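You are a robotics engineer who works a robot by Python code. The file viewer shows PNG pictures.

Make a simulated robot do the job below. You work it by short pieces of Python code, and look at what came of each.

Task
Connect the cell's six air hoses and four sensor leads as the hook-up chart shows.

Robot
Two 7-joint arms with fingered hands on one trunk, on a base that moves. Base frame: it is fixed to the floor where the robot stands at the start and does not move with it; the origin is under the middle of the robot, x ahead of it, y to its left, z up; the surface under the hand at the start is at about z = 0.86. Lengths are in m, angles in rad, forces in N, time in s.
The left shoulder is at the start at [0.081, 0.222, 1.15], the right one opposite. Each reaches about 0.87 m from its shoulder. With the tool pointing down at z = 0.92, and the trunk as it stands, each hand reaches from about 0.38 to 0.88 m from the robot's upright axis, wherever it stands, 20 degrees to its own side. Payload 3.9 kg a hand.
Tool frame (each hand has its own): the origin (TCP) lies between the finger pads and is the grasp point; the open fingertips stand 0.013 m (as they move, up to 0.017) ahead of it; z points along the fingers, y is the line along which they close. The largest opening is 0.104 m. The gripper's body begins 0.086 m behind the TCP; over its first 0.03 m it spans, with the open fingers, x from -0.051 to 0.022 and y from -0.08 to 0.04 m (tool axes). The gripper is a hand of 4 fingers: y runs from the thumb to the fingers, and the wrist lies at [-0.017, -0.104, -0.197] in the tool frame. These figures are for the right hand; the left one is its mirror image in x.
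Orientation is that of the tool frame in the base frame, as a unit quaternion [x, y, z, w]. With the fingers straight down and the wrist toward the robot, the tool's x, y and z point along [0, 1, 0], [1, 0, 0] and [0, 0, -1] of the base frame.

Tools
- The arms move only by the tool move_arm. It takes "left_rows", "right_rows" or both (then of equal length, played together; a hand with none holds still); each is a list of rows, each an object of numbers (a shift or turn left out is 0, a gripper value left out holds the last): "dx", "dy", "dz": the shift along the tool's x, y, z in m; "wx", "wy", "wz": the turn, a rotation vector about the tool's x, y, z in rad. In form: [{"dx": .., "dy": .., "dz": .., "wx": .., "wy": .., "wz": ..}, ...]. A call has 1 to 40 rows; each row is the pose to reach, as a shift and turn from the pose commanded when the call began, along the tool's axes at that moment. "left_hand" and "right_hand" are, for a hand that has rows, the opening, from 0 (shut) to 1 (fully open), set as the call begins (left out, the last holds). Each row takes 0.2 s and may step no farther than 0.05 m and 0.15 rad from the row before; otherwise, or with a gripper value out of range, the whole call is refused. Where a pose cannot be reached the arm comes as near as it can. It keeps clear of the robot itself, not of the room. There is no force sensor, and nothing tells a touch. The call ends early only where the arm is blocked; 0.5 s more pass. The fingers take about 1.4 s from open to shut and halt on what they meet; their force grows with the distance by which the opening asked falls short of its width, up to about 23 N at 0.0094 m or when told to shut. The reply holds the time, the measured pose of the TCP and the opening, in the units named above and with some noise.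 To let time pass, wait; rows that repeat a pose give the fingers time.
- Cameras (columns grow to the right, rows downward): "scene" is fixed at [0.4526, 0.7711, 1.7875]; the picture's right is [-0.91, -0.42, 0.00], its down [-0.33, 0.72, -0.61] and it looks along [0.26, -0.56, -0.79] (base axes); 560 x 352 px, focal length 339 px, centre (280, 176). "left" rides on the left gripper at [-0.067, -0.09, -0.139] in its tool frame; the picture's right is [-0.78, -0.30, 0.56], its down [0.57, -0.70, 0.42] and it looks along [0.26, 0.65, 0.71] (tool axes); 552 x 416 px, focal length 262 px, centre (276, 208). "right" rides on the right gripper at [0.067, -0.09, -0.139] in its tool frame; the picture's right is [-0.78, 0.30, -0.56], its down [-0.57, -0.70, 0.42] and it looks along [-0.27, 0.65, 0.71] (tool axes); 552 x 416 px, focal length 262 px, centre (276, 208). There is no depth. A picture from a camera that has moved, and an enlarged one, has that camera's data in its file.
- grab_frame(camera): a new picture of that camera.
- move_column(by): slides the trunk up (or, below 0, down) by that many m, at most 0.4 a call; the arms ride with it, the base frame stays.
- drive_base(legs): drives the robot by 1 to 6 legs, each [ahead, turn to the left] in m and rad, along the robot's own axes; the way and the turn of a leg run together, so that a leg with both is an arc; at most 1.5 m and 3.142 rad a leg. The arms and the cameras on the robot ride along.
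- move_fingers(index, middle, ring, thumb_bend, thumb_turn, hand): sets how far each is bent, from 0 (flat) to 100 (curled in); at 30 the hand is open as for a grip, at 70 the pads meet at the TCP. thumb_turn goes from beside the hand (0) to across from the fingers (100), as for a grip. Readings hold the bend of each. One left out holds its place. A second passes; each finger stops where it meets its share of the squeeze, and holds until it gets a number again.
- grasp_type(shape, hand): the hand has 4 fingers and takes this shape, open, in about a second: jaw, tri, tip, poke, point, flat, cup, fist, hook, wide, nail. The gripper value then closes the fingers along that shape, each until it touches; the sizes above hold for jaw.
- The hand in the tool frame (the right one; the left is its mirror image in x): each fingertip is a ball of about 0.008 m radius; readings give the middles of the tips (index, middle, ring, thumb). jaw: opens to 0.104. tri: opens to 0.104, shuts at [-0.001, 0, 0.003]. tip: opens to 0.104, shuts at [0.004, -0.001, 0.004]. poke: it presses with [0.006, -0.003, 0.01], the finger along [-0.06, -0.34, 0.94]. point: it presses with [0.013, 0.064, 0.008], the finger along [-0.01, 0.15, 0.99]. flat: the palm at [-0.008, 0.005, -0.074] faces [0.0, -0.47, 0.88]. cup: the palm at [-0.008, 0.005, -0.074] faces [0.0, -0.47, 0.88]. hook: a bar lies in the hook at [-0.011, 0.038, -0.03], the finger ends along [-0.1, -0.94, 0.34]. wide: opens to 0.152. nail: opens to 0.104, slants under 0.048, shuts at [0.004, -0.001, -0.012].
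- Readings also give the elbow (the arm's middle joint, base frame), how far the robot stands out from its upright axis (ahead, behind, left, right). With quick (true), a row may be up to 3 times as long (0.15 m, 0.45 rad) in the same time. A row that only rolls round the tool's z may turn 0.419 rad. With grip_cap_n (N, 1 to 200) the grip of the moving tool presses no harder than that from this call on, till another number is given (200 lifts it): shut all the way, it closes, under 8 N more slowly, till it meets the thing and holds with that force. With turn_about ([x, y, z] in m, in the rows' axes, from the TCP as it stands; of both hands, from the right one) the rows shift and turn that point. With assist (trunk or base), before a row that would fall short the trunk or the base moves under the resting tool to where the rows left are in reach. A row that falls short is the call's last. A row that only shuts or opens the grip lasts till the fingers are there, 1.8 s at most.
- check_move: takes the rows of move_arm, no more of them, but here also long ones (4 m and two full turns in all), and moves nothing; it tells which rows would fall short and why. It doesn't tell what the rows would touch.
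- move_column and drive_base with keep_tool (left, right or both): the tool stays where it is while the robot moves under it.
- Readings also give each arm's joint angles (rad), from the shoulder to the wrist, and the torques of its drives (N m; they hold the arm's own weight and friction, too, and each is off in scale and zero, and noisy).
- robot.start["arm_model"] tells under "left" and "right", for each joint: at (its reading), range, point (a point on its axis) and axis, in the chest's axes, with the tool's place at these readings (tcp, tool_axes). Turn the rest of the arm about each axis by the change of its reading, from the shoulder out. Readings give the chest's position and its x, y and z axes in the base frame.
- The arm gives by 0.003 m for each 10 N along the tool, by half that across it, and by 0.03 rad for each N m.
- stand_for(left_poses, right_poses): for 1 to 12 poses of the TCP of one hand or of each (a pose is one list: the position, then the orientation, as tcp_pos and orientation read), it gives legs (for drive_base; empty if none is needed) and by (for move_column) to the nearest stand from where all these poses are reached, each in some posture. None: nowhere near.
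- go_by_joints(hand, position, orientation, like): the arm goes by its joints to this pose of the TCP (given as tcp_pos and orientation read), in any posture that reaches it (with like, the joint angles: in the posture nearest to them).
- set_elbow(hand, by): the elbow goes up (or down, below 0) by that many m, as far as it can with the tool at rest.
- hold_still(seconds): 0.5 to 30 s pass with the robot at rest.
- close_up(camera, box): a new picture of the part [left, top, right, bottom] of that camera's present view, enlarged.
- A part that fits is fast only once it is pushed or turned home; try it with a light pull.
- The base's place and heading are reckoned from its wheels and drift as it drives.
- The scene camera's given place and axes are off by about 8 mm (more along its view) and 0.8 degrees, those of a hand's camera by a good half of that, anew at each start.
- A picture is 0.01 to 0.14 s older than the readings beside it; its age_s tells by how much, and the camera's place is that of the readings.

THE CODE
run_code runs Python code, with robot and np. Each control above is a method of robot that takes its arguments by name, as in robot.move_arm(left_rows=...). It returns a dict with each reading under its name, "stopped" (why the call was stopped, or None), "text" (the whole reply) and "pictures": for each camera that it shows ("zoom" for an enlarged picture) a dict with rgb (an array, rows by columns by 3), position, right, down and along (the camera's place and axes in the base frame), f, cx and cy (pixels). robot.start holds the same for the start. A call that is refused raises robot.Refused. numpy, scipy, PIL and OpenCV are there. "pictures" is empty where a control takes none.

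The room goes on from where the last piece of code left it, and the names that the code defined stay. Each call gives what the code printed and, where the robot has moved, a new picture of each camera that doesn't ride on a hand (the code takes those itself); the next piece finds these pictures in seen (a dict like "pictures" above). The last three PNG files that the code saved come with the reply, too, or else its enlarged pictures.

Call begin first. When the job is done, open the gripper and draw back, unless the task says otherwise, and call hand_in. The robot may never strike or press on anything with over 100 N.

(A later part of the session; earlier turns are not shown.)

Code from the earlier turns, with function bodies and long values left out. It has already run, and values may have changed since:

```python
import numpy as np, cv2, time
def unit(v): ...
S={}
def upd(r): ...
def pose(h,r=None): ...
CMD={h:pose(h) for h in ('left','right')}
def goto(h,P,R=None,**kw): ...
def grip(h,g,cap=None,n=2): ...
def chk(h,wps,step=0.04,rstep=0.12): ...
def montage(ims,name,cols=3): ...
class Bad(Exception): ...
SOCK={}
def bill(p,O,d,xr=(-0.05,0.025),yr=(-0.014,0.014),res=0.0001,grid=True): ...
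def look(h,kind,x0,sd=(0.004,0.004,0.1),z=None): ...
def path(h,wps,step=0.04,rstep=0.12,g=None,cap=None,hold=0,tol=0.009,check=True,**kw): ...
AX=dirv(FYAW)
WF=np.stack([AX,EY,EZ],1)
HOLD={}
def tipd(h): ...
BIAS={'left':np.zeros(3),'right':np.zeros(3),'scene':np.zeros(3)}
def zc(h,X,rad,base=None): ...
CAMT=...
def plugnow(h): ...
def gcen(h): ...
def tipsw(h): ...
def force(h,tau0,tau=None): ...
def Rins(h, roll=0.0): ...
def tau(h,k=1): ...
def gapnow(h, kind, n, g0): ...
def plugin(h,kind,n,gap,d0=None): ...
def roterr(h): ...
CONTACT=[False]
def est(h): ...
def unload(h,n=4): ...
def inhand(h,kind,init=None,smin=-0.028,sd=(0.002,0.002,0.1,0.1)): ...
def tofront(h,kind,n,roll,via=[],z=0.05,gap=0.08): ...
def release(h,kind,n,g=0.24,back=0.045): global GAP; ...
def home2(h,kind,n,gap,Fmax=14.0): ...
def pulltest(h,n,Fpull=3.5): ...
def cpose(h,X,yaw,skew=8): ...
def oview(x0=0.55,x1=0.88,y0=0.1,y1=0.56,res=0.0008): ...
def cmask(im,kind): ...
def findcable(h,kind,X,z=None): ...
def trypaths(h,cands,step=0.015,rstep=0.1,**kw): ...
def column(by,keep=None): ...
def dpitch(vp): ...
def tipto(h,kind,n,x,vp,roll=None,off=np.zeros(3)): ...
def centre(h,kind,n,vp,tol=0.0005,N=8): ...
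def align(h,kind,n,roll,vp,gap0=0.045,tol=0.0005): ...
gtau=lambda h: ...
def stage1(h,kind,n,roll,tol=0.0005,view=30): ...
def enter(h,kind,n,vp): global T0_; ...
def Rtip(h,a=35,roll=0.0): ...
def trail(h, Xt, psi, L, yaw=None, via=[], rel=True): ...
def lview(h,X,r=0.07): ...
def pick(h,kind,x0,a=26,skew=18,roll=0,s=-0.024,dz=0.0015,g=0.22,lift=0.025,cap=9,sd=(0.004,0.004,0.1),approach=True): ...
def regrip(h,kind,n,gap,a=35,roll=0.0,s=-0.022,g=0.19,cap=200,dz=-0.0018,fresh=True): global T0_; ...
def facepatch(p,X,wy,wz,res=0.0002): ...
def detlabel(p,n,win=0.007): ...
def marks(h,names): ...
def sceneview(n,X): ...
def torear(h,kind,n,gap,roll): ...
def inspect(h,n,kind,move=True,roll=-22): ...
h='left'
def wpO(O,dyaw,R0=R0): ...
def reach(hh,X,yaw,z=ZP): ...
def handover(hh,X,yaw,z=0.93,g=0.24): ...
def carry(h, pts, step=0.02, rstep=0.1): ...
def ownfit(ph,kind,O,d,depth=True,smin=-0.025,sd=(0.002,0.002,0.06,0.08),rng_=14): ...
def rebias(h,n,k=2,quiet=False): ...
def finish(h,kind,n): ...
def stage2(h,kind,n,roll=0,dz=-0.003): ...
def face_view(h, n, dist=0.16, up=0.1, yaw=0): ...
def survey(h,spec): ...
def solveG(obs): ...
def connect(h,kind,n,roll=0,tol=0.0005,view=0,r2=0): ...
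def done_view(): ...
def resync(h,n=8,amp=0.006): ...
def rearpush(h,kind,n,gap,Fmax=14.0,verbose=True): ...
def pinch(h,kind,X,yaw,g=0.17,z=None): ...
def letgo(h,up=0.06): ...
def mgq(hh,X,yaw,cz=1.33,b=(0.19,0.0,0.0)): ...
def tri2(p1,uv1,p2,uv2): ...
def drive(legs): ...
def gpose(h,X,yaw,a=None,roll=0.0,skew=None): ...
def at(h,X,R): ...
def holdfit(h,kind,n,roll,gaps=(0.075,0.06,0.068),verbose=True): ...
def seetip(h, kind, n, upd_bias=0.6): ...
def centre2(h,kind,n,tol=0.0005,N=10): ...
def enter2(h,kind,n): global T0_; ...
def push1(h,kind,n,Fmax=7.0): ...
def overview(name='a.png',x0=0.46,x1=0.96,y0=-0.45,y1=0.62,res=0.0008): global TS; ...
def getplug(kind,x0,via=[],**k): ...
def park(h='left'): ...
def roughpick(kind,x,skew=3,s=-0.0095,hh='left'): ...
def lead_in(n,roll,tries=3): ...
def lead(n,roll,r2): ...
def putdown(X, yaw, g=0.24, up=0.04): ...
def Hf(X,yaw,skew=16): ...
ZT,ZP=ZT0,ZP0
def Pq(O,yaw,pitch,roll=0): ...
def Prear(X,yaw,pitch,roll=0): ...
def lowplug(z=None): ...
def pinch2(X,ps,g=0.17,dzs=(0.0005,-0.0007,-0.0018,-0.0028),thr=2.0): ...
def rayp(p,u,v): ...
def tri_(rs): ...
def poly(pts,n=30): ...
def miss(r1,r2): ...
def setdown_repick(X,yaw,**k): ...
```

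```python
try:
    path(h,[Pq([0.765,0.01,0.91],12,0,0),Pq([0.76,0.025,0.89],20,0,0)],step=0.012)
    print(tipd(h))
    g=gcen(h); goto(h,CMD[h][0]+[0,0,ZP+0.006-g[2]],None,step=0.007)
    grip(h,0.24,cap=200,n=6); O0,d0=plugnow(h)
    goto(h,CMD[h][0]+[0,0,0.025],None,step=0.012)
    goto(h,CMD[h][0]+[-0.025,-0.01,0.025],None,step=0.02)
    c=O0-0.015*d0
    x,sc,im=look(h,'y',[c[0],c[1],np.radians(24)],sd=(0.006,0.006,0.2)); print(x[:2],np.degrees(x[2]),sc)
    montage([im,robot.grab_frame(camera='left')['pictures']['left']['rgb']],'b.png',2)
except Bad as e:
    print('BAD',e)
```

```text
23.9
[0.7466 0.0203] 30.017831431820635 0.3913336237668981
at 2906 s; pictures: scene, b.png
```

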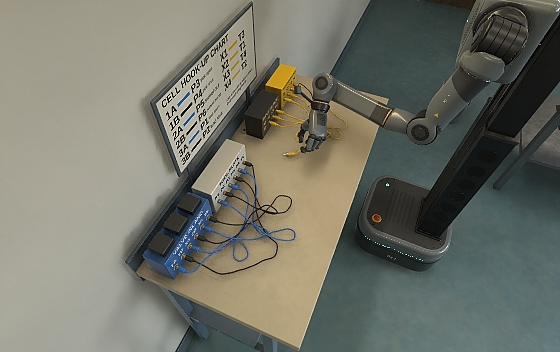

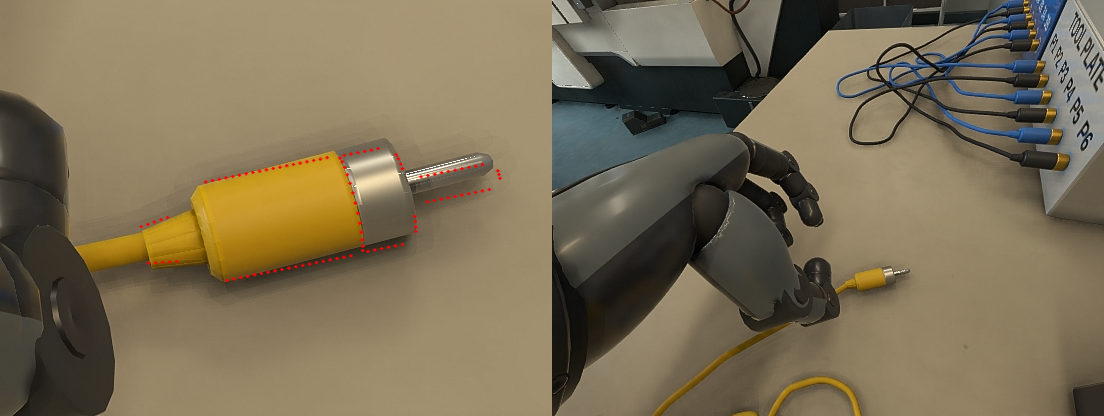

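```python
try:
    x,sc,im=look(h,'y',[x[0],x[1],np.radians(35)],sd=(0.003,0.003,0.1)); print(x[:2],np.degrees(x[2]),sc)
    ims=pick(h,'y',x,a=28,skew=16,s=-0.025,dz=0.0,lift=0.012)
    montage(ims,'b.png',3)
except Bad as e:
    print('BAD',e)
print(tipd(h))
```

```text
[0.7463 0.0211] 28.652515795206906 0.3765918145911549
seen [0.7465 0.0205] 32.0 sc 0.52
  down [-2.  -1.1  3.2] [3.6 2.7]
  down [-0.8 -1.6  2.5] [3.4 1.7]
  down [-0.9 -1.1  2.3] [3.  1.5]
  closed 26.3 [2.8 2.6]
inhand sc 0.32 O_tool [-23.2 -10.8   0.6] d_tool [-0.84 -0.24  0.49] yaw,pitch [34.  -2.4] grip s -24.1 tips above axis 1.6 tipd 24.9
BAD bad hold
24.9
at 2915 s; pictures: scene, a.png
```

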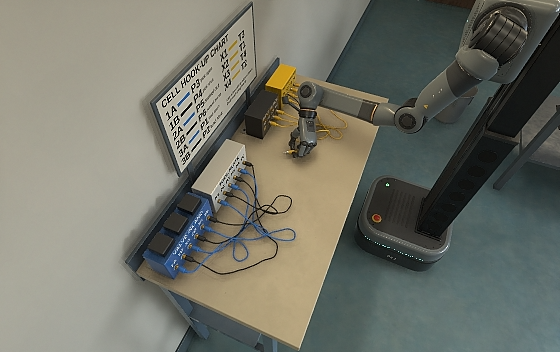

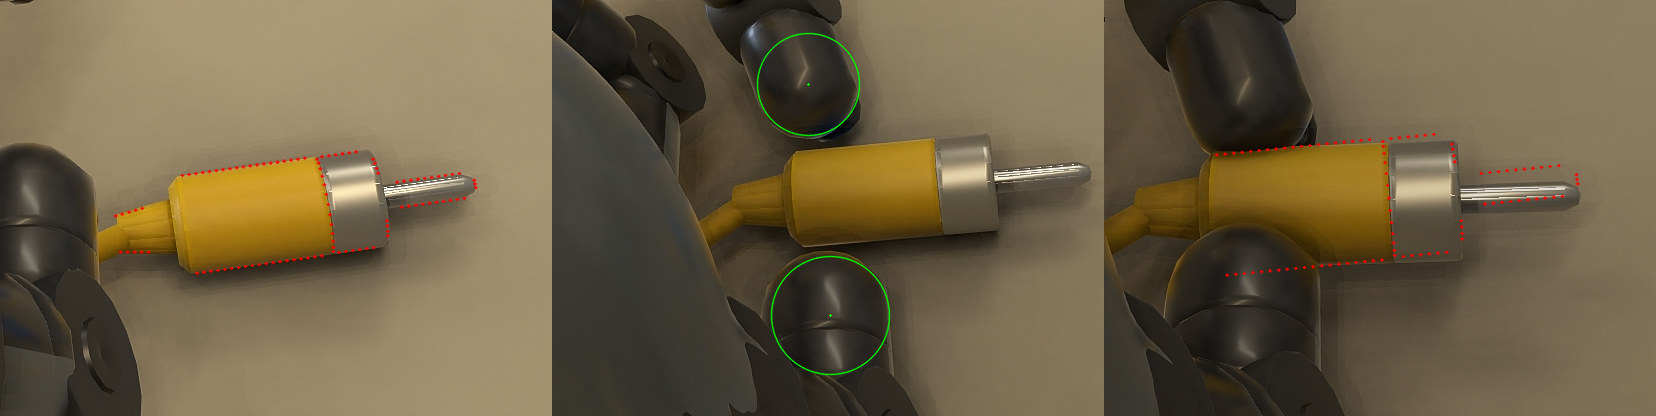

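```python
try:
    HOLD[h]=(np.array([-0.0228,-0.0105,0.002]),unit(np.array([-0.84,-0.34,0.42])))
    im0,sc=inhand(h,'y')
    if sc<0.42: im0,sc=inhand(h,'y')
    if sc<0.42: montage([im0],'b.png',1); raise Bad('fit')
    carry(h,[([0.765,0.02,0.90],22),([0.77,-0.02,0.92],2)],step=0.01)
    im,sc=inhand(h,'y')
    tofront(h,'y','X1',-22,z=0.025,gap=0.08)
    im2,sc=inhand(h,'y')
    montage([im0,im,im2],'b.png',3)
except Bad as e:
    print('BAD',e)
print(tipd(h),S['left_joint angles'])
```

```text
inhand sc 0.32 O_tool [-22.4  -9.4   2.5] d_tool [-0.83 -0.23  0.52] yaw,pitch [34.7 -3.9] grip s -24.1 tips above axis 3.1 tipd 24.9
inhand sc 0.44 O_tool [-22.6 -11.2   1.8] d_tool [-0.82 -0.3   0.49] yaw,pitch [30.6 -2.9] grip s -24.3 tips above axis 2.8 tipd 24.9
inhand sc 0.54 O_tool [-22.1 -10.    3.8] d_tool [-0.83 -0.33  0.45] yaw,pitch [ 0.1 -0.8] grip s -24.3 tips above axis 5.7 tipd 24.9
inhand sc 0.53 O_tool [-22.1 -10.    3.9] d_tool [-0.84 -0.34  0.44] yaw,pitch [1.4 0.8] grip s -24.2 tips above axis 6.7 tipd 24.9
24.9 [0.127, 0.201, -0.112, 1.688, -0.201, -1.686, 2.239]
at 2918 s; pictures: scene, b.png
```

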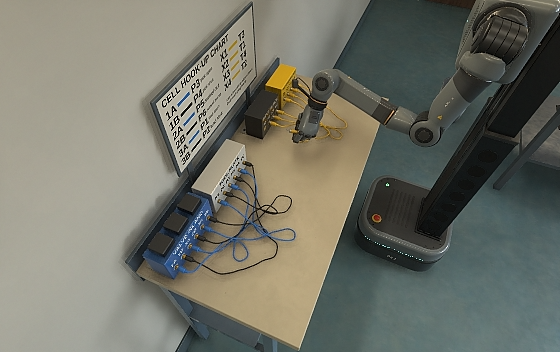

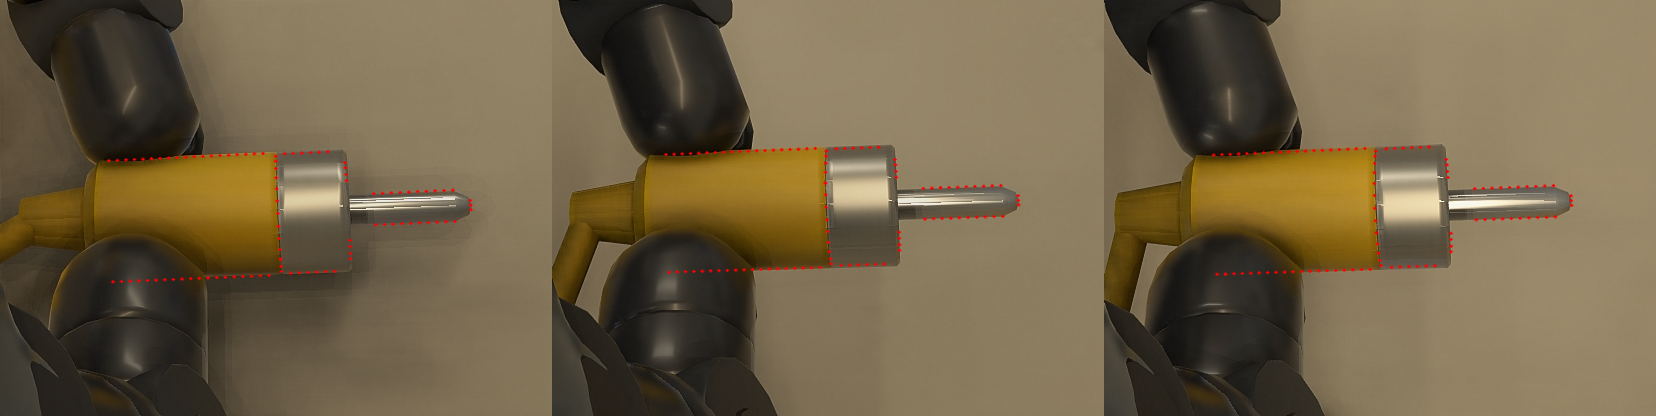

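```python
try:
    ims=lead_in('X1',-22); montage(ims,'a.png',3)
except Bad as e:
    print('BAD',e)
```

```text
hf True bias [ 1.8  7.4 -0.9] sc 0.50 0.45 own [-0.3  0.1] st [ 0.3 -2.9] O [-23.4 -12.1   0.6] skew [-0.9 -0.4  0. ]
  hf True bias [ 2.   6.6 -0.8] sc 0.47 0.45 own [ 0.4 -2.1] st [ 0.  -0.2] O [-22.6 -11.3   1.5] skew [0. 0. 0.]
  hf True bias [ 2.1  7.5 -0.6] sc 0.48 0.45 own [ 0.2 -1.1] st [ 0.  -0.3] O [-22.8 -11.6   1.1] skew [-0.3 -0.1 -0. ]
   centre [-2.   1.1 -0.5] 0.38 [ 1.  -0.7]
   centre [-3.2 -0.3 -0.4] 0.38 [ 0.6 -0.2]
  tip [ 0.6 -0.3 -0.6] sc 0.41 hand [ 0.5 -0.  -0.9] F [ 0.6 -0.  -0.2]
  tip [ 1.3 -0.5 -0.3] sc 0.42 hand [ 1.6 -0.1 -0.7] F [ 0.2 -0.6  0.5]
  tip [ 2.6 -0.4 -0.4] sc 0.43 hand [ 3.  -0.3 -0.4] F [ 1.8  0.1 -0.9]
  tip [ 3.2 -0.6 -0.6] sc 0.43 hand [ 4.5 -0.4 -0.8] F [ 2.4 -0.6 -0.1]
  push1 [(-10.4, 2.4), (-10.0, 3.3), (-7.9, 3.4), (-5.0, 4.6), (-4.3, 6.2), (-4.2, 8.1)] [ 8.1 -0.6 -0.5]
  seen [ 7.3  1.1 -1.4] 0.32 True
bias [ 3.4  6.6 -0.9] 2 maxres 0.33
SEAT X1 [-5.1  0.  -1.4] [0.3 1.6] sc 0.46
at 2934 s; pictures: scene, a.png
```

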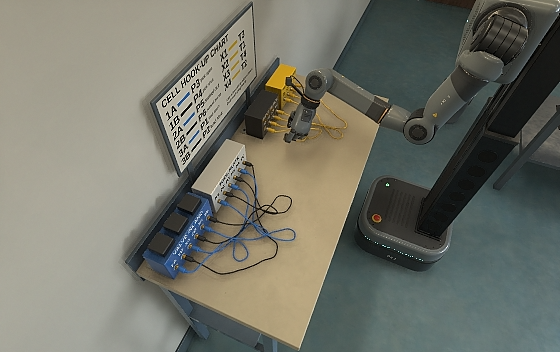

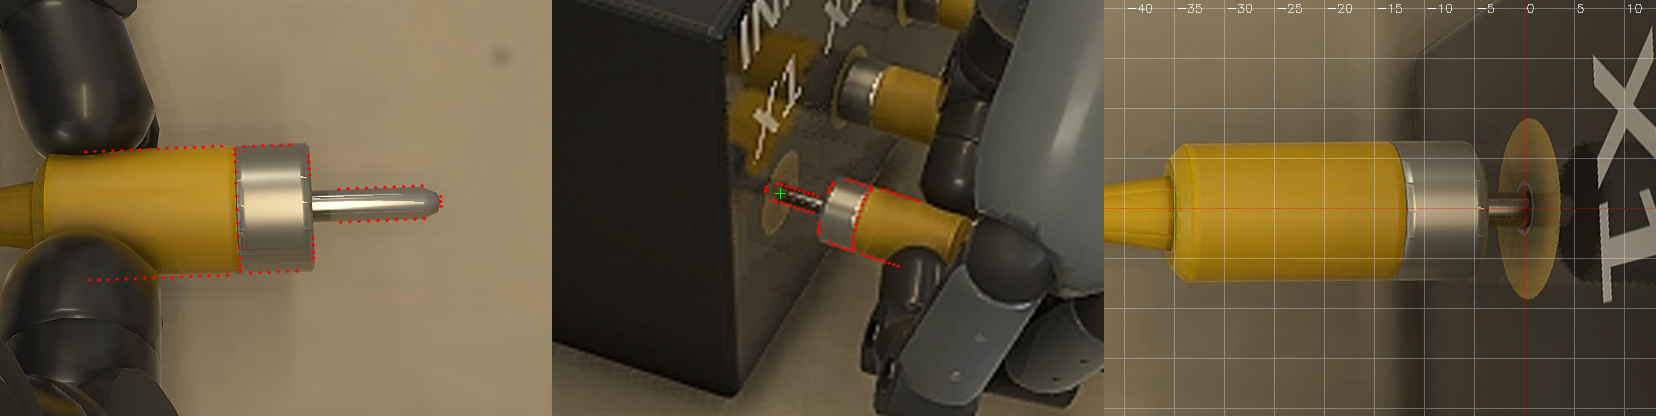

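```python
try:
    ims=stage2(h,'y','X1',-12,dz=-0.0005); montage(ims,'a.png',3)
except Bad as e:
    print('BAD',e)
```

```text
bias [ 2.3  8.1 -1.1] 1 maxres 0.04
  tips off [-0.8 -0.8  0.3]
  gripped 17.6 [ 1.9 -1.7 -2.8]
  gap/dir/F -5.2/(2,7)/2 -5.4/(2,6)/6 -5.4/(2,6)/8 -6.8/(2,5)/9 -5.6/(1,4)/9 -5.5/(-0,2)/10 -5.9/(0,-5)/11 -5.3/(-0,0)/13 -0.6/(-1,6)/11 -0.5/(-1,6)/11 -0.5/(-0,5)/10 -0.2/(-0,5)/10 -0.1/(-0,4)/13 -0.4/(-1,5)/14 -0.4/(-1,4)/14 -0.1/(-1,3)/13 -0.1/(-1,3)/15 F [14.7 -3.4 -0.5] sc 0.42
pushed -0.1 True 16.2
bias [ 3.5  7.  -0.3] 3 maxres 0.57
SEAT X1 [ 0.4 -0.1  0.5] [-0.7  2.9] sc 0.45
INSPECT X1 gap 0.83 dir [0.3 2. ] sc 0.40
at 2958 s; pictures: scene, a.png
```

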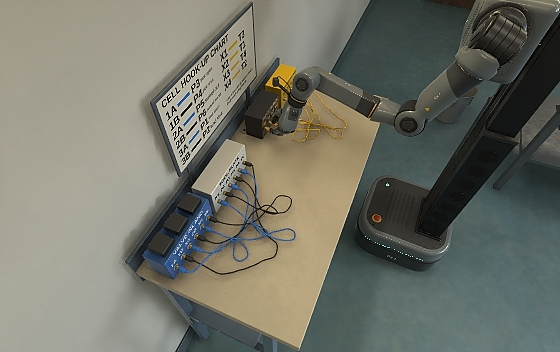

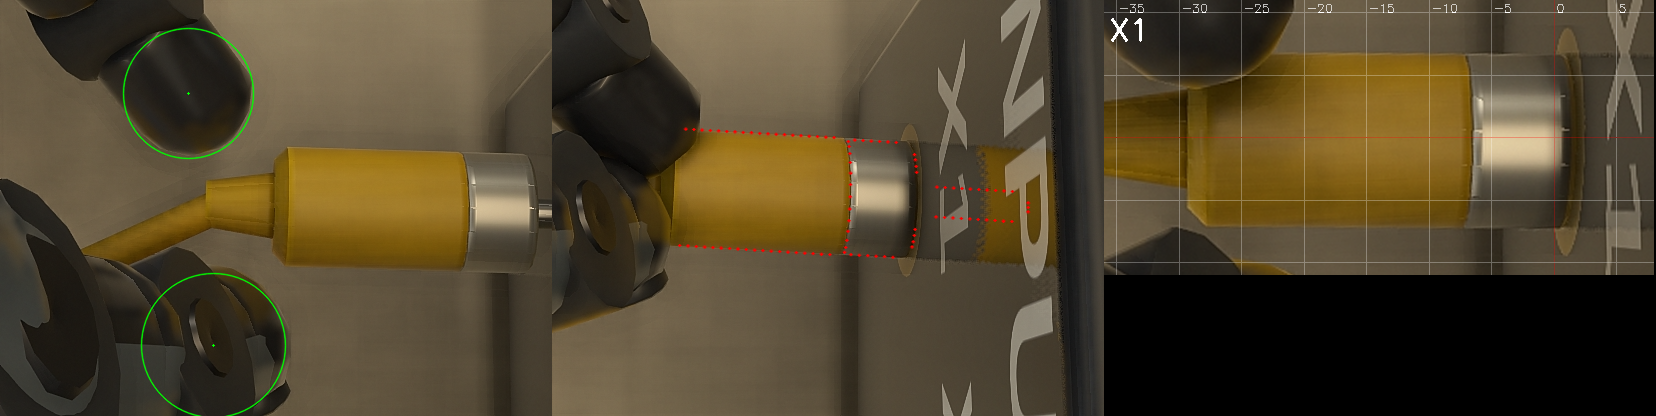

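```python
ims=[]
try:
    for n in ['X1','X2','X3','X4','T1','T2','T3','T4']:
        ims.append(inspect(h,n,'y'))
except Bad as e:
    print('BAD',e)
montage(ims,'a.png',3)
```

```text
INSPECT X1 gap 0.71 dir [-0.8  4. ] sc 0.42
INSPECT X2 gap -0.36 dir [ 0.8 -2.9] sc 0.36
INSPECT X3 gap -0.11 dir [-0.6  3. ] sc 0.36
no marks seen
INSPECT X4 gap -1.89 dir [-0.5  1. ] sc 0.39
no marks seen
INSPECT T1 gap -3.41 dir [-1.1  1. ] sc 0.37
BAD left off [-0.0017  0.0133  0.0046] 0.029 stopped=None | ["left joints allow a turn about the tool's z of: [2.793, -0.698]", 'trunk travel left (down, up): [-0.783, 0.157]', 'robot x, y, heading: [0.2045, -0.3831, -0.001]', 'stands out: [0.659, 0.243, 0.289, 0.652]']
at 2963 s; pictures: scene, a.png
```

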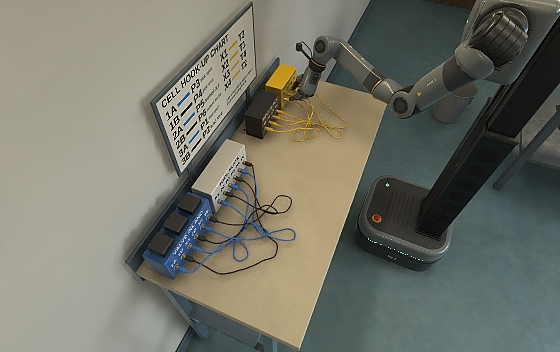

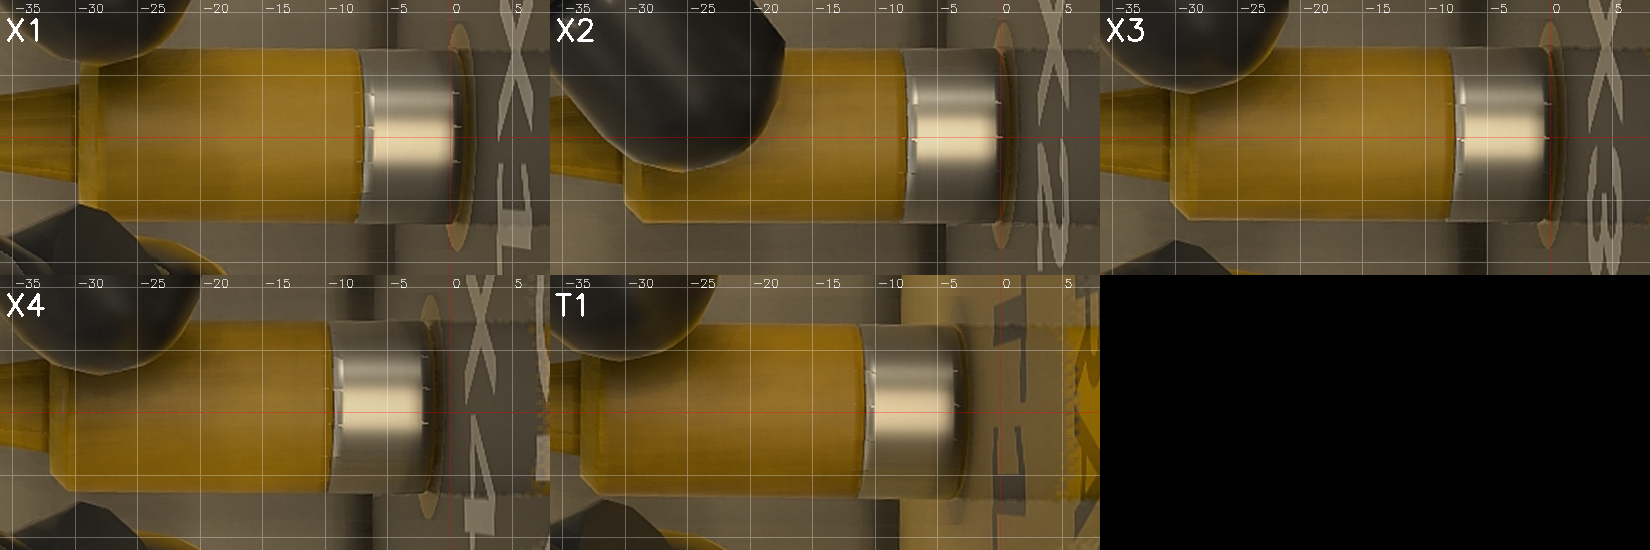

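```python
print(CMD[h][0],pose(h)[0]); print(tipsw(h)); print(S['left_joint angles'],S['left_joint torques'])
r=upd(robot.hold_still(seconds=0.5)); print(pose(h)[0],S['left_joint torques'])
montage([robot.grab_frame(camera='left')['pictures']['left']['rgb'],zc('scene',SOCK['T2']+[-0.04,0,0.06],0.2)['rgb']],'b.png',2)
```

```text
[ 0.8414 -0.2402  0.926 ] [ 0.8414 -0.2402  0.926 ]
[[ 0.844  -0.2093  0.9104]
 [ 0.808  -0.2333  0.9584]
 [ 0.7911 -0.2445  0.9579]
 [ 0.8495 -0.2479  0.9314]]
[0.433, 0.017, -0.403, 1.347, -0.209, -1.607, 2.735] [9.77, -13.41, -6.35, 4.62, 4.26, 1.42, -0.62]
[ 0.8399 -0.2379  0.9249] [11.6, -14.58, -7.13, 6.69, 4.46, 2.45, -0.75]
at 2964 s; pictures: scene, b.png
```

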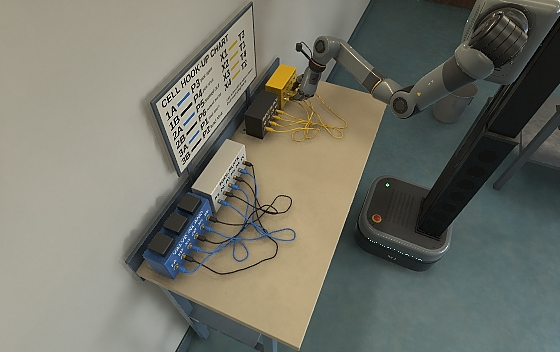

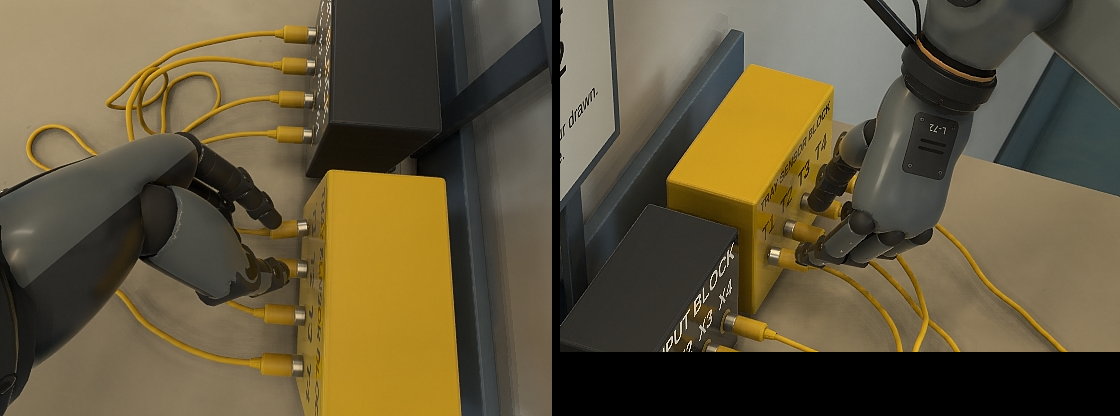

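```python
T0=tau(h)
P,R=pose(h)
try:
    path(h,[(P+[-0.002,0.012,0.006],R),(P+[-0.01,0.014,0.04],R)],step=0.012,check=False,tol=0.03)
except Bad as e: print('BAD',e)
print(force(h,T0).round(1), S['left_joint torques'])
resync(h,6)
print(tipsw(h))
montage([robot.grab_frame(camera='left')['pictures']['left']['rgb'],zc('scene',SOCK['T2']+[-0.04,0,0.0],0.1)['rgb']],'b.png',2)
```

```text
[-1.3 23.1 10.5] [13.45, -1.12, 0.04, 6.34, -1.31, 0.32, -0.03]
resync [  0.2 -11.7  -6.2] [0.8 1.4 0.9] [-1.6   0.65 -0.62]
[[ 0.8411 -0.2176  0.9527]
 [ 0.8028 -0.2302  0.9931]
 [ 0.7858 -0.2412  0.9932]
 [ 0.8438 -0.2458  0.9658]]
at 2970 s; pictures: scene, b.png
```

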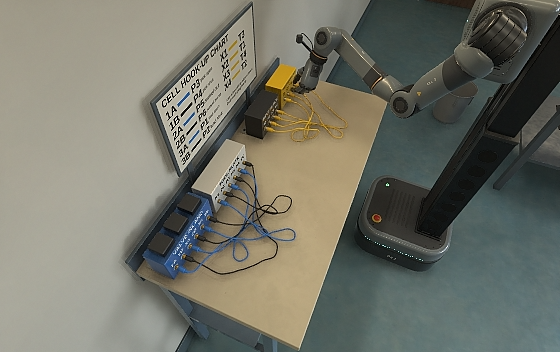

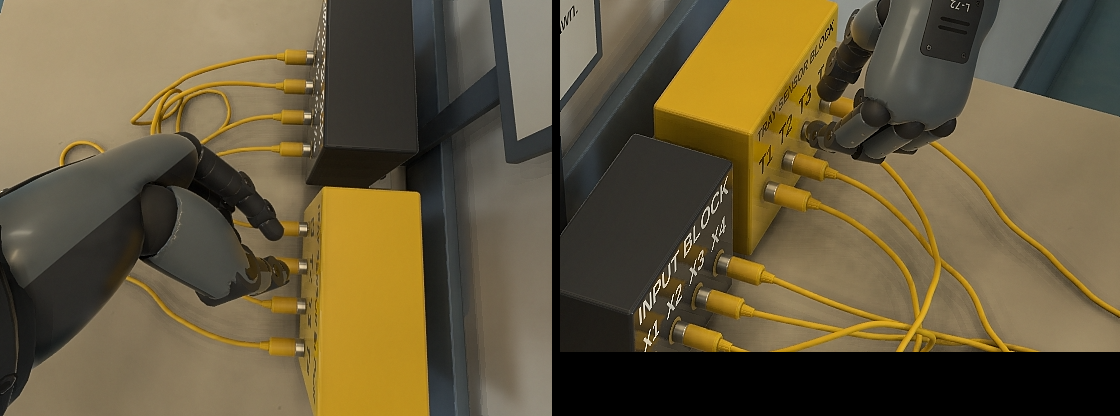

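```python
def tipsat(P,R):
    P0,R0=pose(h); t=(tipsw(h)-BIAS[h]-P0)@R0; return P+BIAS[h]+t@R.T
def sight(n,kind,up=0.25,back=0.006,a=18,roll=-22,move=True):
    R=Rtip(h,a,roll); C=SOCK[n]+[0,0,up]-back*AX; P=C-R@CAMT[h][0]-BIAS[h]
    t=tipsat(P,R)
    if t[:,2].min()<0.945: raise Bad('low %s'%t)
    if move: goto(h,P,R,step=0.025,hold=1)
    p=zc(h,SOCK[n]-0.006*AX,0.02)
    im=bill(p,SOCK[n],AX,xr=(-0.018,0.010),yr=(-0.011,0.011),res=0.00007); cv2.putText(im,n,(5,45),0,1,(255,255,255),2)
    return im
R=Rtip(h,18,-22); C=SOCK['T1']+[0,0,0.25]-0.006*AX; P=C-R@CAMT[h][0]-BIAS[h]; print(P,tipsat(P,R)); print(chk(h,[(P,R)])[:200])
```

```text
[ 0.8195 -0.2173  0.9778] [[ 0.8243 -0.1976  0.9689]
 [ 0.7977 -0.2058  1.0187]
 [ 0.7802 -0.2148  1.0238]
 [ 0.8274 -0.226   0.9816]]
every row is in reach
left fingertips at the last pose, as now bent (base frame): [[0.823, -0.203, 0.97], [0.797, -0.212, 1.019], [0.779, -0.221, 1.025], [0.827, -0.232, 0.982]]
at 2970 s; pictures: scene
```

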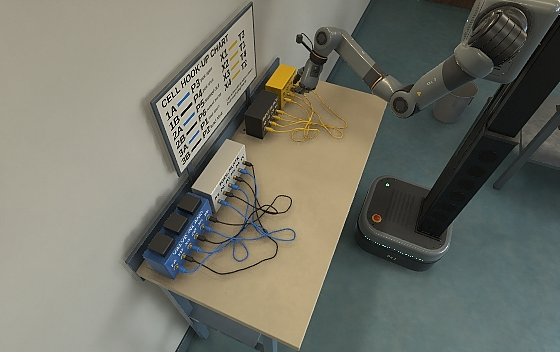

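```python
def sight(n,kind,up=0.25,back=0.012,a=18,roll=-22,move=True):
    R=Rtip(h,a,roll); C=SOCK[n]+[0,0,up]-back*AX; P=C-R@CAMT[h][0]-BIAS[h]
    t=tipsat(P,R)
    if t[:,2].min()<0.945: raise Bad('low %s'%t)
    if move: goto(h,P,R,step=0.025,hold=1)
    p=zc(h,SOCK[n]-0.006*AX,0.02)
    im=bill(p,SOCK[n],AX,xr=(-0.018,0.010),yr=(-0.012,0.012),res=0.00007,grid=False); cv2.putText(im,n,(5,35),0,1,(255,255,255),2)
    return im
ims=[]
try:
    for n in ['T1','T2','T3','T4','X4','X3','X2','X1']:
        ims.append(sight(n,'y'))
except Bad as e:
    print('BAD',e)
montage(ims,'a.png',4)
```

```text
at 2979 s; pictures: scene, a.png
```

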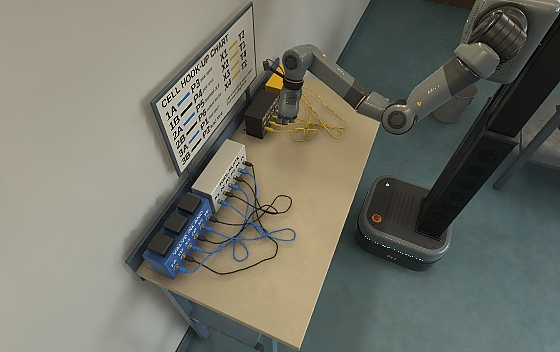

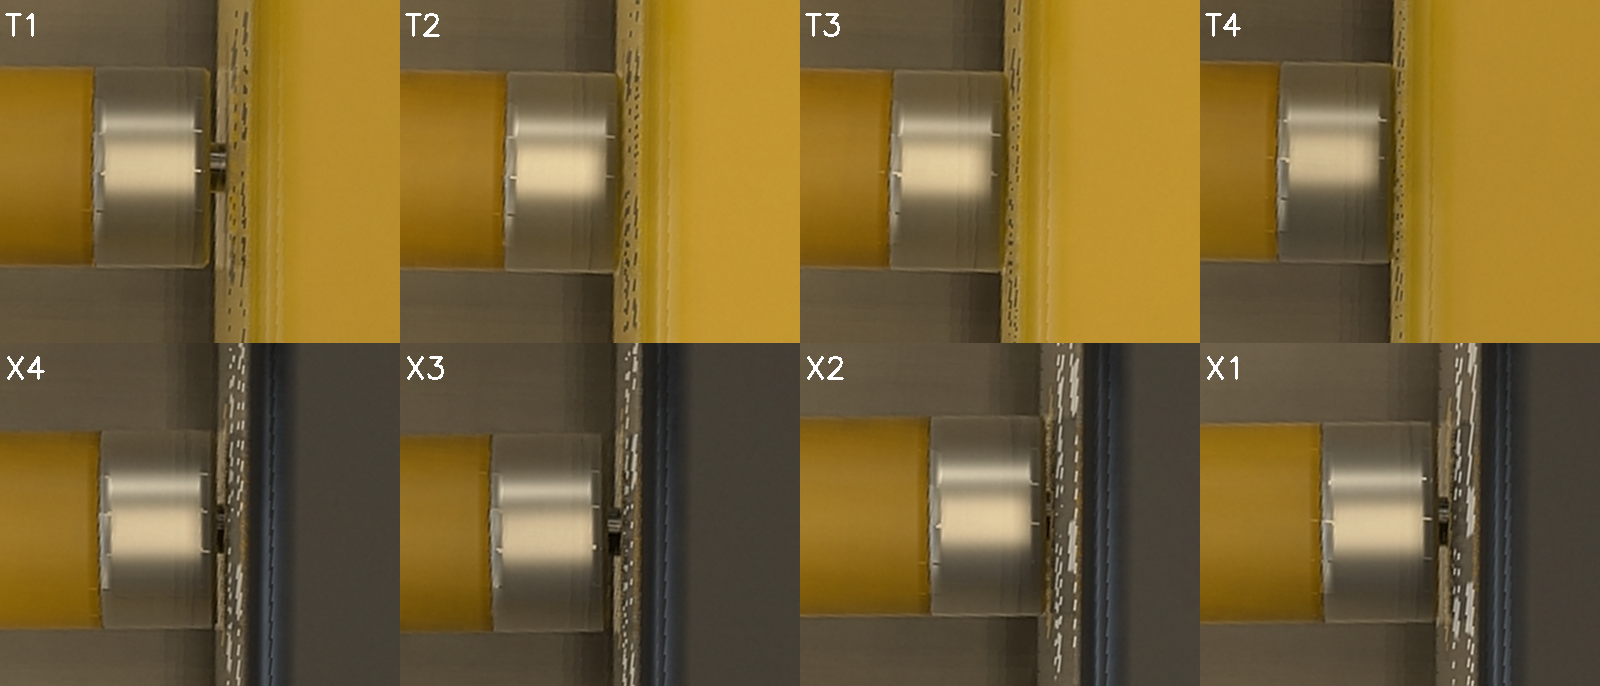

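```python
_rebias0=rebias
def plugbias(n,kind,gap=-0.0005):
    O,d,sc,im=plugin(h,kind,n,gap); e=(SOCK[n]+gap*AX)-O
    print('  plug fit off',(e@WF*1000).round(1),'sc %.2f'%sc); return e,sc,im
def repush(n,kind,roll,dz,Fmax=14.0):
    global rebias
    def rb(hh,nn,k=2,quiet=False):
        ok=_rebias0(hh,nn,k,quiet); e,sc,im=plugbias(nn,kind)
        if not ok:
            if sc<0.38: raise Bad('no reference')
            BIAS[hh]=BIAS[hh]+e
        return True
    rebias=rb
    try: ims=[regrip(h,kind,n,-0.0005,roll=roll,s=-0.0385,g=0.15,cap=10,dz=dz,fresh=True)]
    finally: rebias=_rebias0
    im,gap,ok=rearpush(h,kind,n,-0.0005,Fmax=Fmax); ims.append(im); print('pushed',round(gap*1000,1),ok,tipd(h))
    unload(h); CONTACT[0]=False
    grip(h,0.15,n=4); up=unit(-CMD[h][1][:,2]-AX*(-CMD[h][1][:,2]@AX))
    goto(h,CMD[h][0]-0.008*AX+0.025*up,CMD[h][1],step=0.008)
    goto(h,CMD[h][0]-0.015*AX+[0,0,0.035],CMD[h][1],step=0.02)
    ims.append(sight(n,kind)); return ims
try:
    ims=repush('T1','y',-12,-0.0005); montage(ims,'a.png',3)
except Bad as e:
    print('BAD',e)
```

```text
no marks seen
  plug fit off [2.5 1.3 0.4] sc 0.41
  tips off [ 0.1  0.1 -0.4]
  gripped 17.3 [ 0.9 -1.5  0.7]
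  gap/dir/F -0.8/(1,0)/1 -1.3/(1,0)/4 -0.0/(-1,1)/9 -0.6/(-0,-2)/11 -0.6/(-0,-1)/12 -0.6/(-0,-1)/14 -0.8/(-0,-0)/15 F [15.4 -2.1  2. ] sc 0.41
pushed -0.8 True 16.1
at 3001 s; pictures: scene, a.png
```

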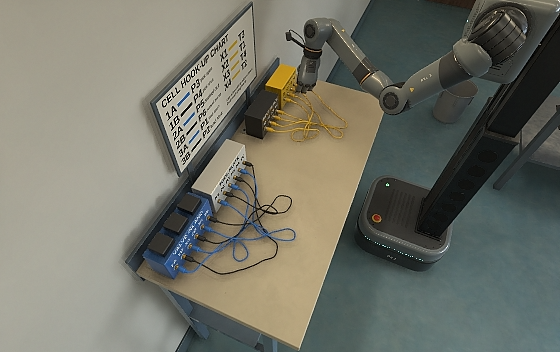

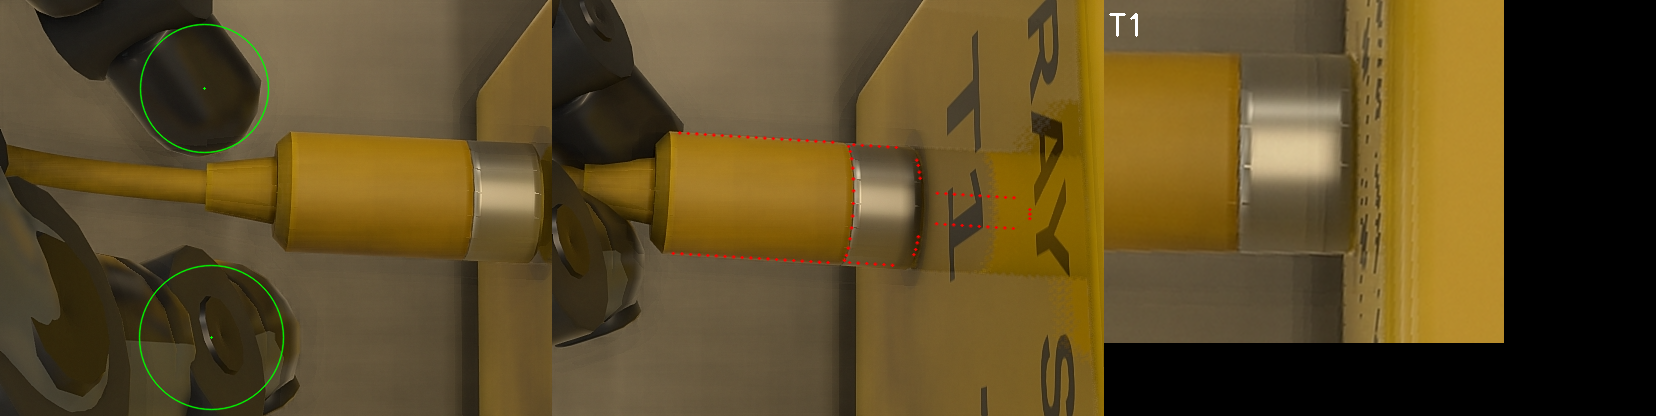

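```python
try:
    ims=repush('X4','y',0,-0.0005); montage(ims,'a.png',3)
except Bad as e:
    print('BAD',e)
```

```text
bias [ 5.2  6.2 -0.2] 2 maxres 0.24
  plug fit off [-0.2  0.2 -0.7] sc 0.42
  tips off [ 1.9  0.2 -2.9]
  tips off [-1.7 -0.4  1.5]
  tips off [-0.   0.5  0.5]
  gripped 16.9 [ 1.4 -2.2 -0.5]
  gap/dir/F 1.0/(1,4)/1 0.6/(2,2)/6 1.1/(2,-0)/9 1.2/(-1,5)/12 1.2/(-1,3)/12 0.4/(-1,2)/14 0.4/(-1,1)/13 F [12.9 -2.5  0.2] sc 0.39
pushed 0.4 True 15.8
at 3021 s; pictures: scene, a.png
```

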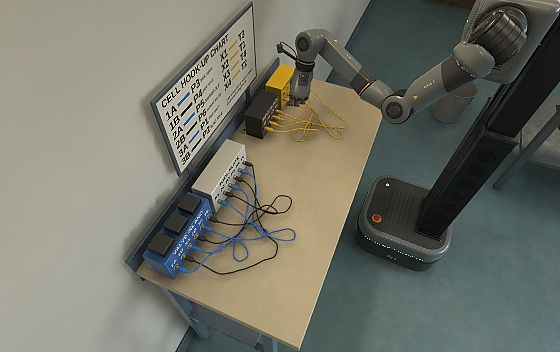

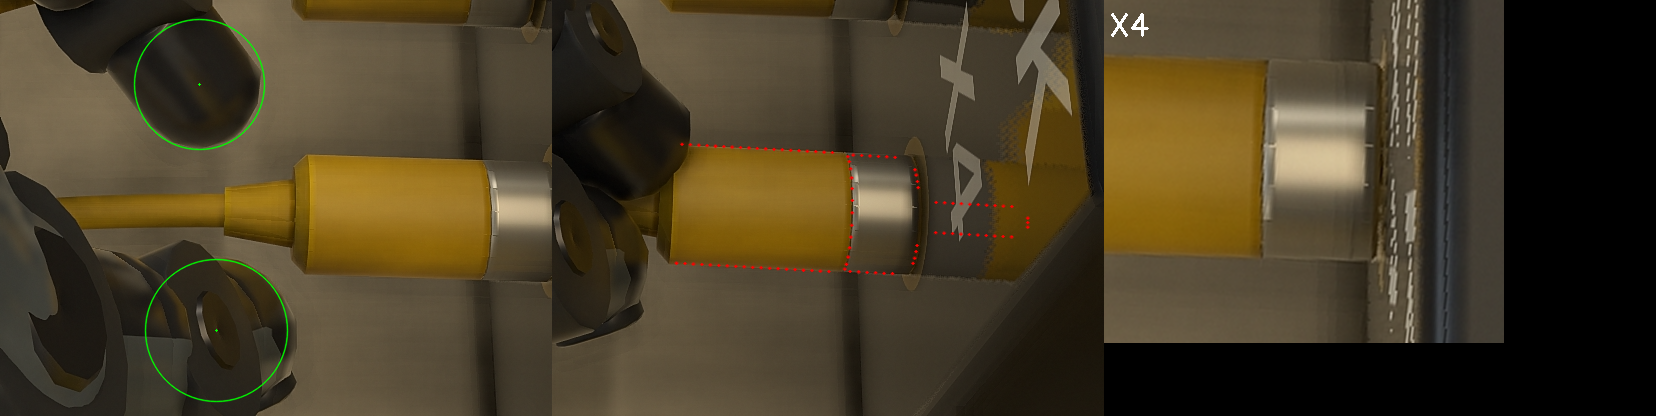

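```python
try:
    ims=repush('X3','y',0,-0.0005); montage(ims,'a.png',3)
except Bad as e:
    print('BAD',e)
```

```text
bias [ 3.8  6.2 -0.7] 1 maxres 0.03
  plug fit off [-0.7  0.3 -0.8] sc 0.41
  tips off [ 0.7 -0.2  0.1]
  gripped 17.1 [ 1.   0.2 -1. ]
  gap/dir/F -0.8/(0,2)/1 -0.2/(-0,1)/5 -0.3/(-2,5)/7 -0.6/(-2,3)/11 -0.2/(-2,4)/12 0.4/(-1,3)/13 -0.6/(-1,2)/15 F [14.9 -3.6  0.6] sc 0.40
pushed -0.6 True 18.0
at 3043 s; pictures: scene, a.png
```

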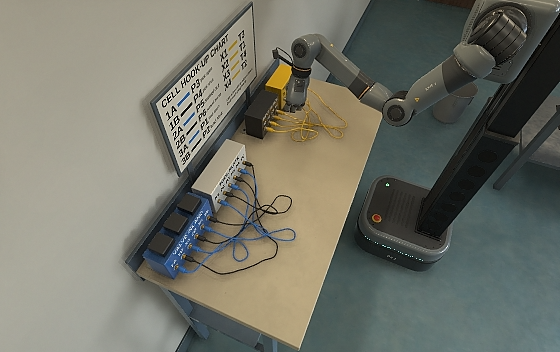

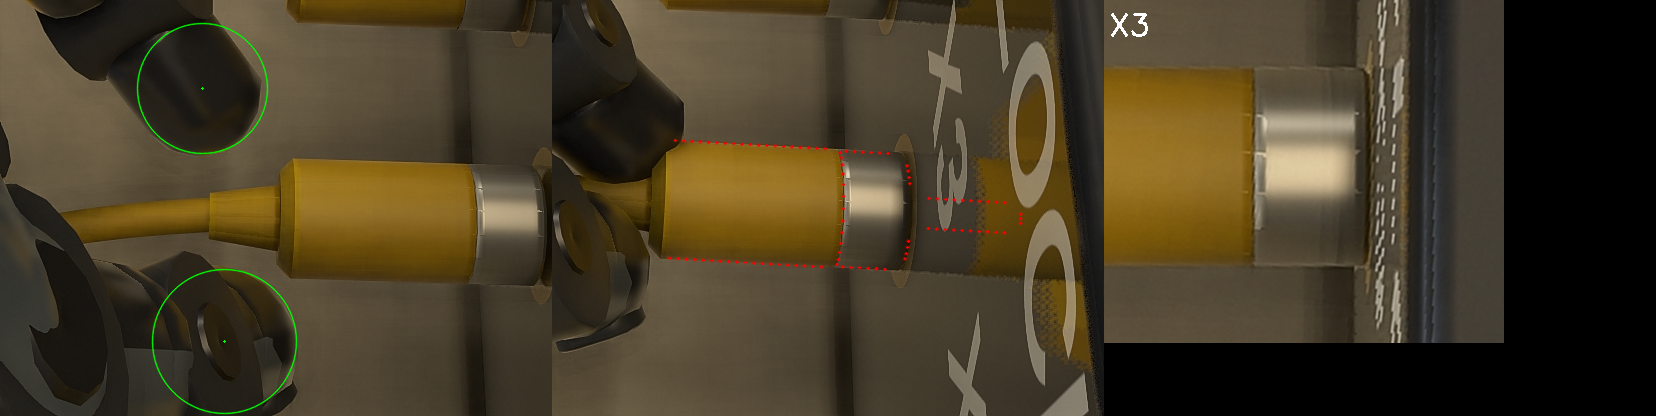

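```python
ims=[]
try:
    ims+=repush('X2','y',0,-0.0005)
    ims+=repush('X1','y',-10,-0.0005)
except Bad as e:
    print('BAD',e)
montage(ims,'a.png',3)
```

```text
bias [ 3.4  6.1 -1. ] 1 maxres 0.01
  plug fit off [-0.3 -0.2 -0.3] sc 0.39
  tips off [ 0.4 -0.2  0.2]
  gripped 15.8 [ 1.1 -1.3 -0.4]
  gap/dir/F -0.1/(0,2)/1 0.7/(-0,4)/5 0.3/(-0,3)/8 0.2/(-1,5)/10 1.6/(-1,4)/10 1.0/(-2,6)/12 0.5/(-0,-0)/13 1.0/(-2,2)/15 F [15.1 -2.3  1.4] sc 0.41
pushed 1.0 True 18.8
bias [ 3.1  6.3 -0.8] 2 maxres 0.58
  plug fit off [-0.6  0.2 -0.7] sc 0.41
  tips off [ 2.9 -2.4  0.7]
  tips off [-0.1  0.6 -0.6]
  gripped 18.0 [ 1.5 -0.1 -0.2]
  gap/dir/F 0.3/(1,2)/1 0.5/(-0,1)/5 -0.3/(-1,2)/9 0.1/(-1,1)/10 -0.3/(-1,-0)/10 -0.3/(-1,1)/14 -0.8/(-2,1)/15 F [15.2 -0.9 -1. ] sc 0.40
pushed -0.8 True 18.7
at 3083 s; pictures: scene, a.png
```

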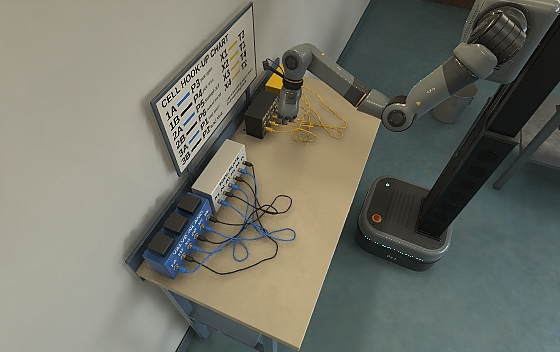

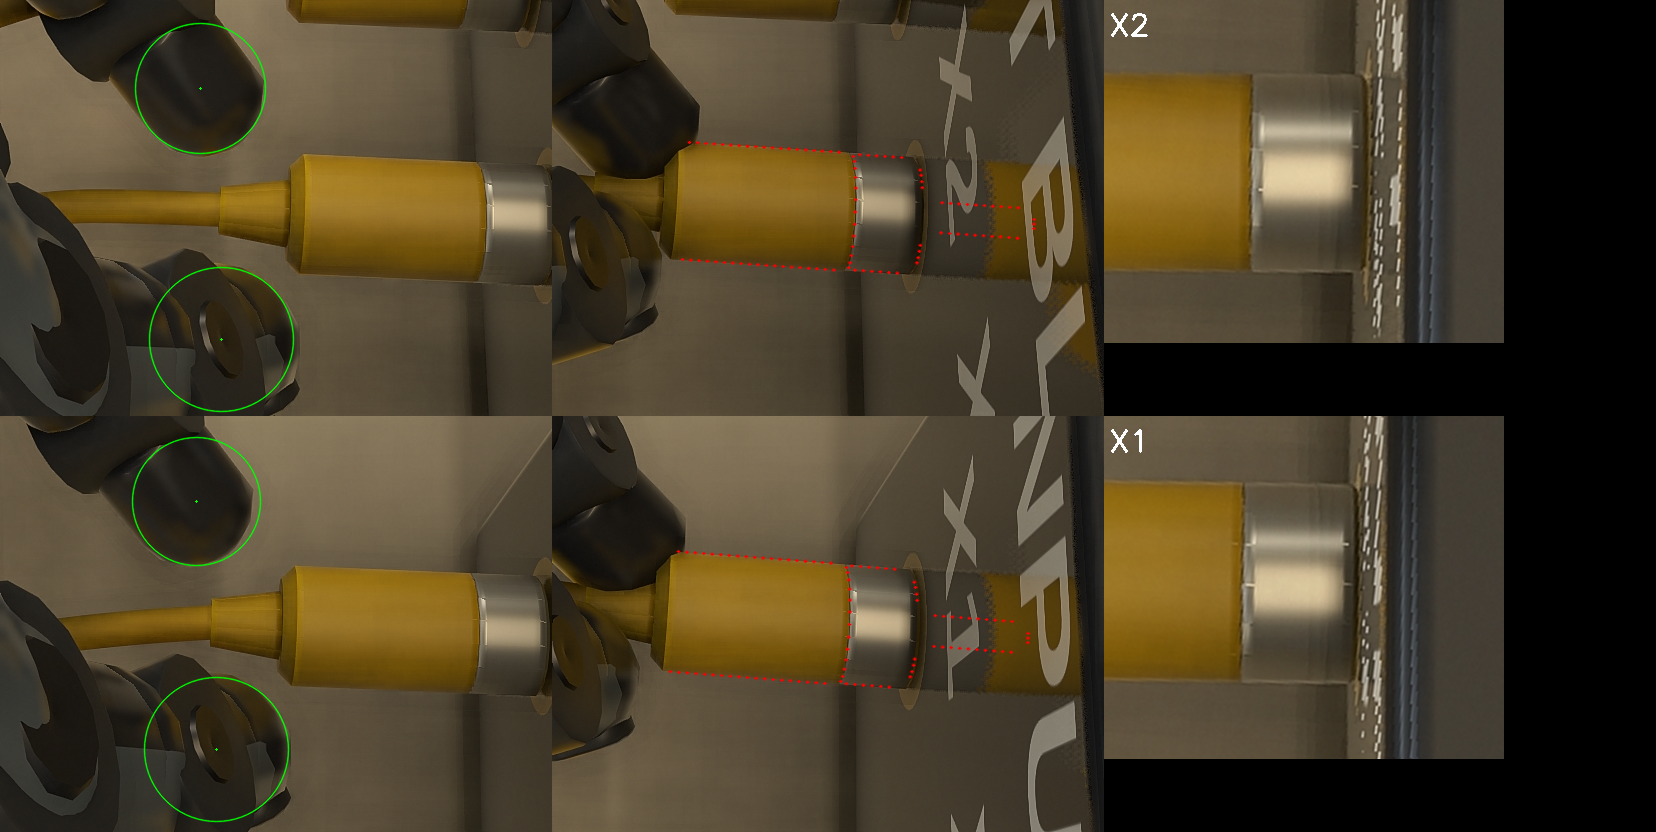

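```python
ims=[]
try:
    for n in ['X1','X2','X3','X4','T1','T2','T3','T4']:
        ims.append(sight(n,'y',back=0.010))
except Bad as e:
    print('BAD',e)
montage(ims,'a.png',4)
print({k:v.round(3).tolist() for k,v in SOCK.items()})
```

```text
{'1A': [0.853, 0.556, 0.9], '1B': [0.854, 0.522, 0.901], '2A': [0.855, 0.487, 0.901], '2B': [0.856, 0.453, 0.901], '3A': [0.856, 0.419, 0.901], '3B': [0.857, 0.385, 0.901], 'P1': [0.859, 0.32, 0.901], 'P2': [0.86, 0.286, 0.901], 'P3': [0.861, 0.252, 0.901], 'P4': [0.862, 0.218, 0.901], 'P5': [0.863, 0.184, 0.901], 'P6': [0.864, 0.15, 0.901], 'X1': [0.87, -0.029, 0.9], 'X2': [0.871, -0.063, 0.9], 'X3': [0.872, -0.097, 0.9], 'X4': [0.873, -0.131, 0.9], 'T1': [0.875, -0.209, 0.9], 'T2': [0.876, -0.244, 0.9], 'T3': [0.877, -0.278, 0.9], 'T4': [0.878, -0.312, 0.9]}
at 3091 s; pictures: scene, a.png
```

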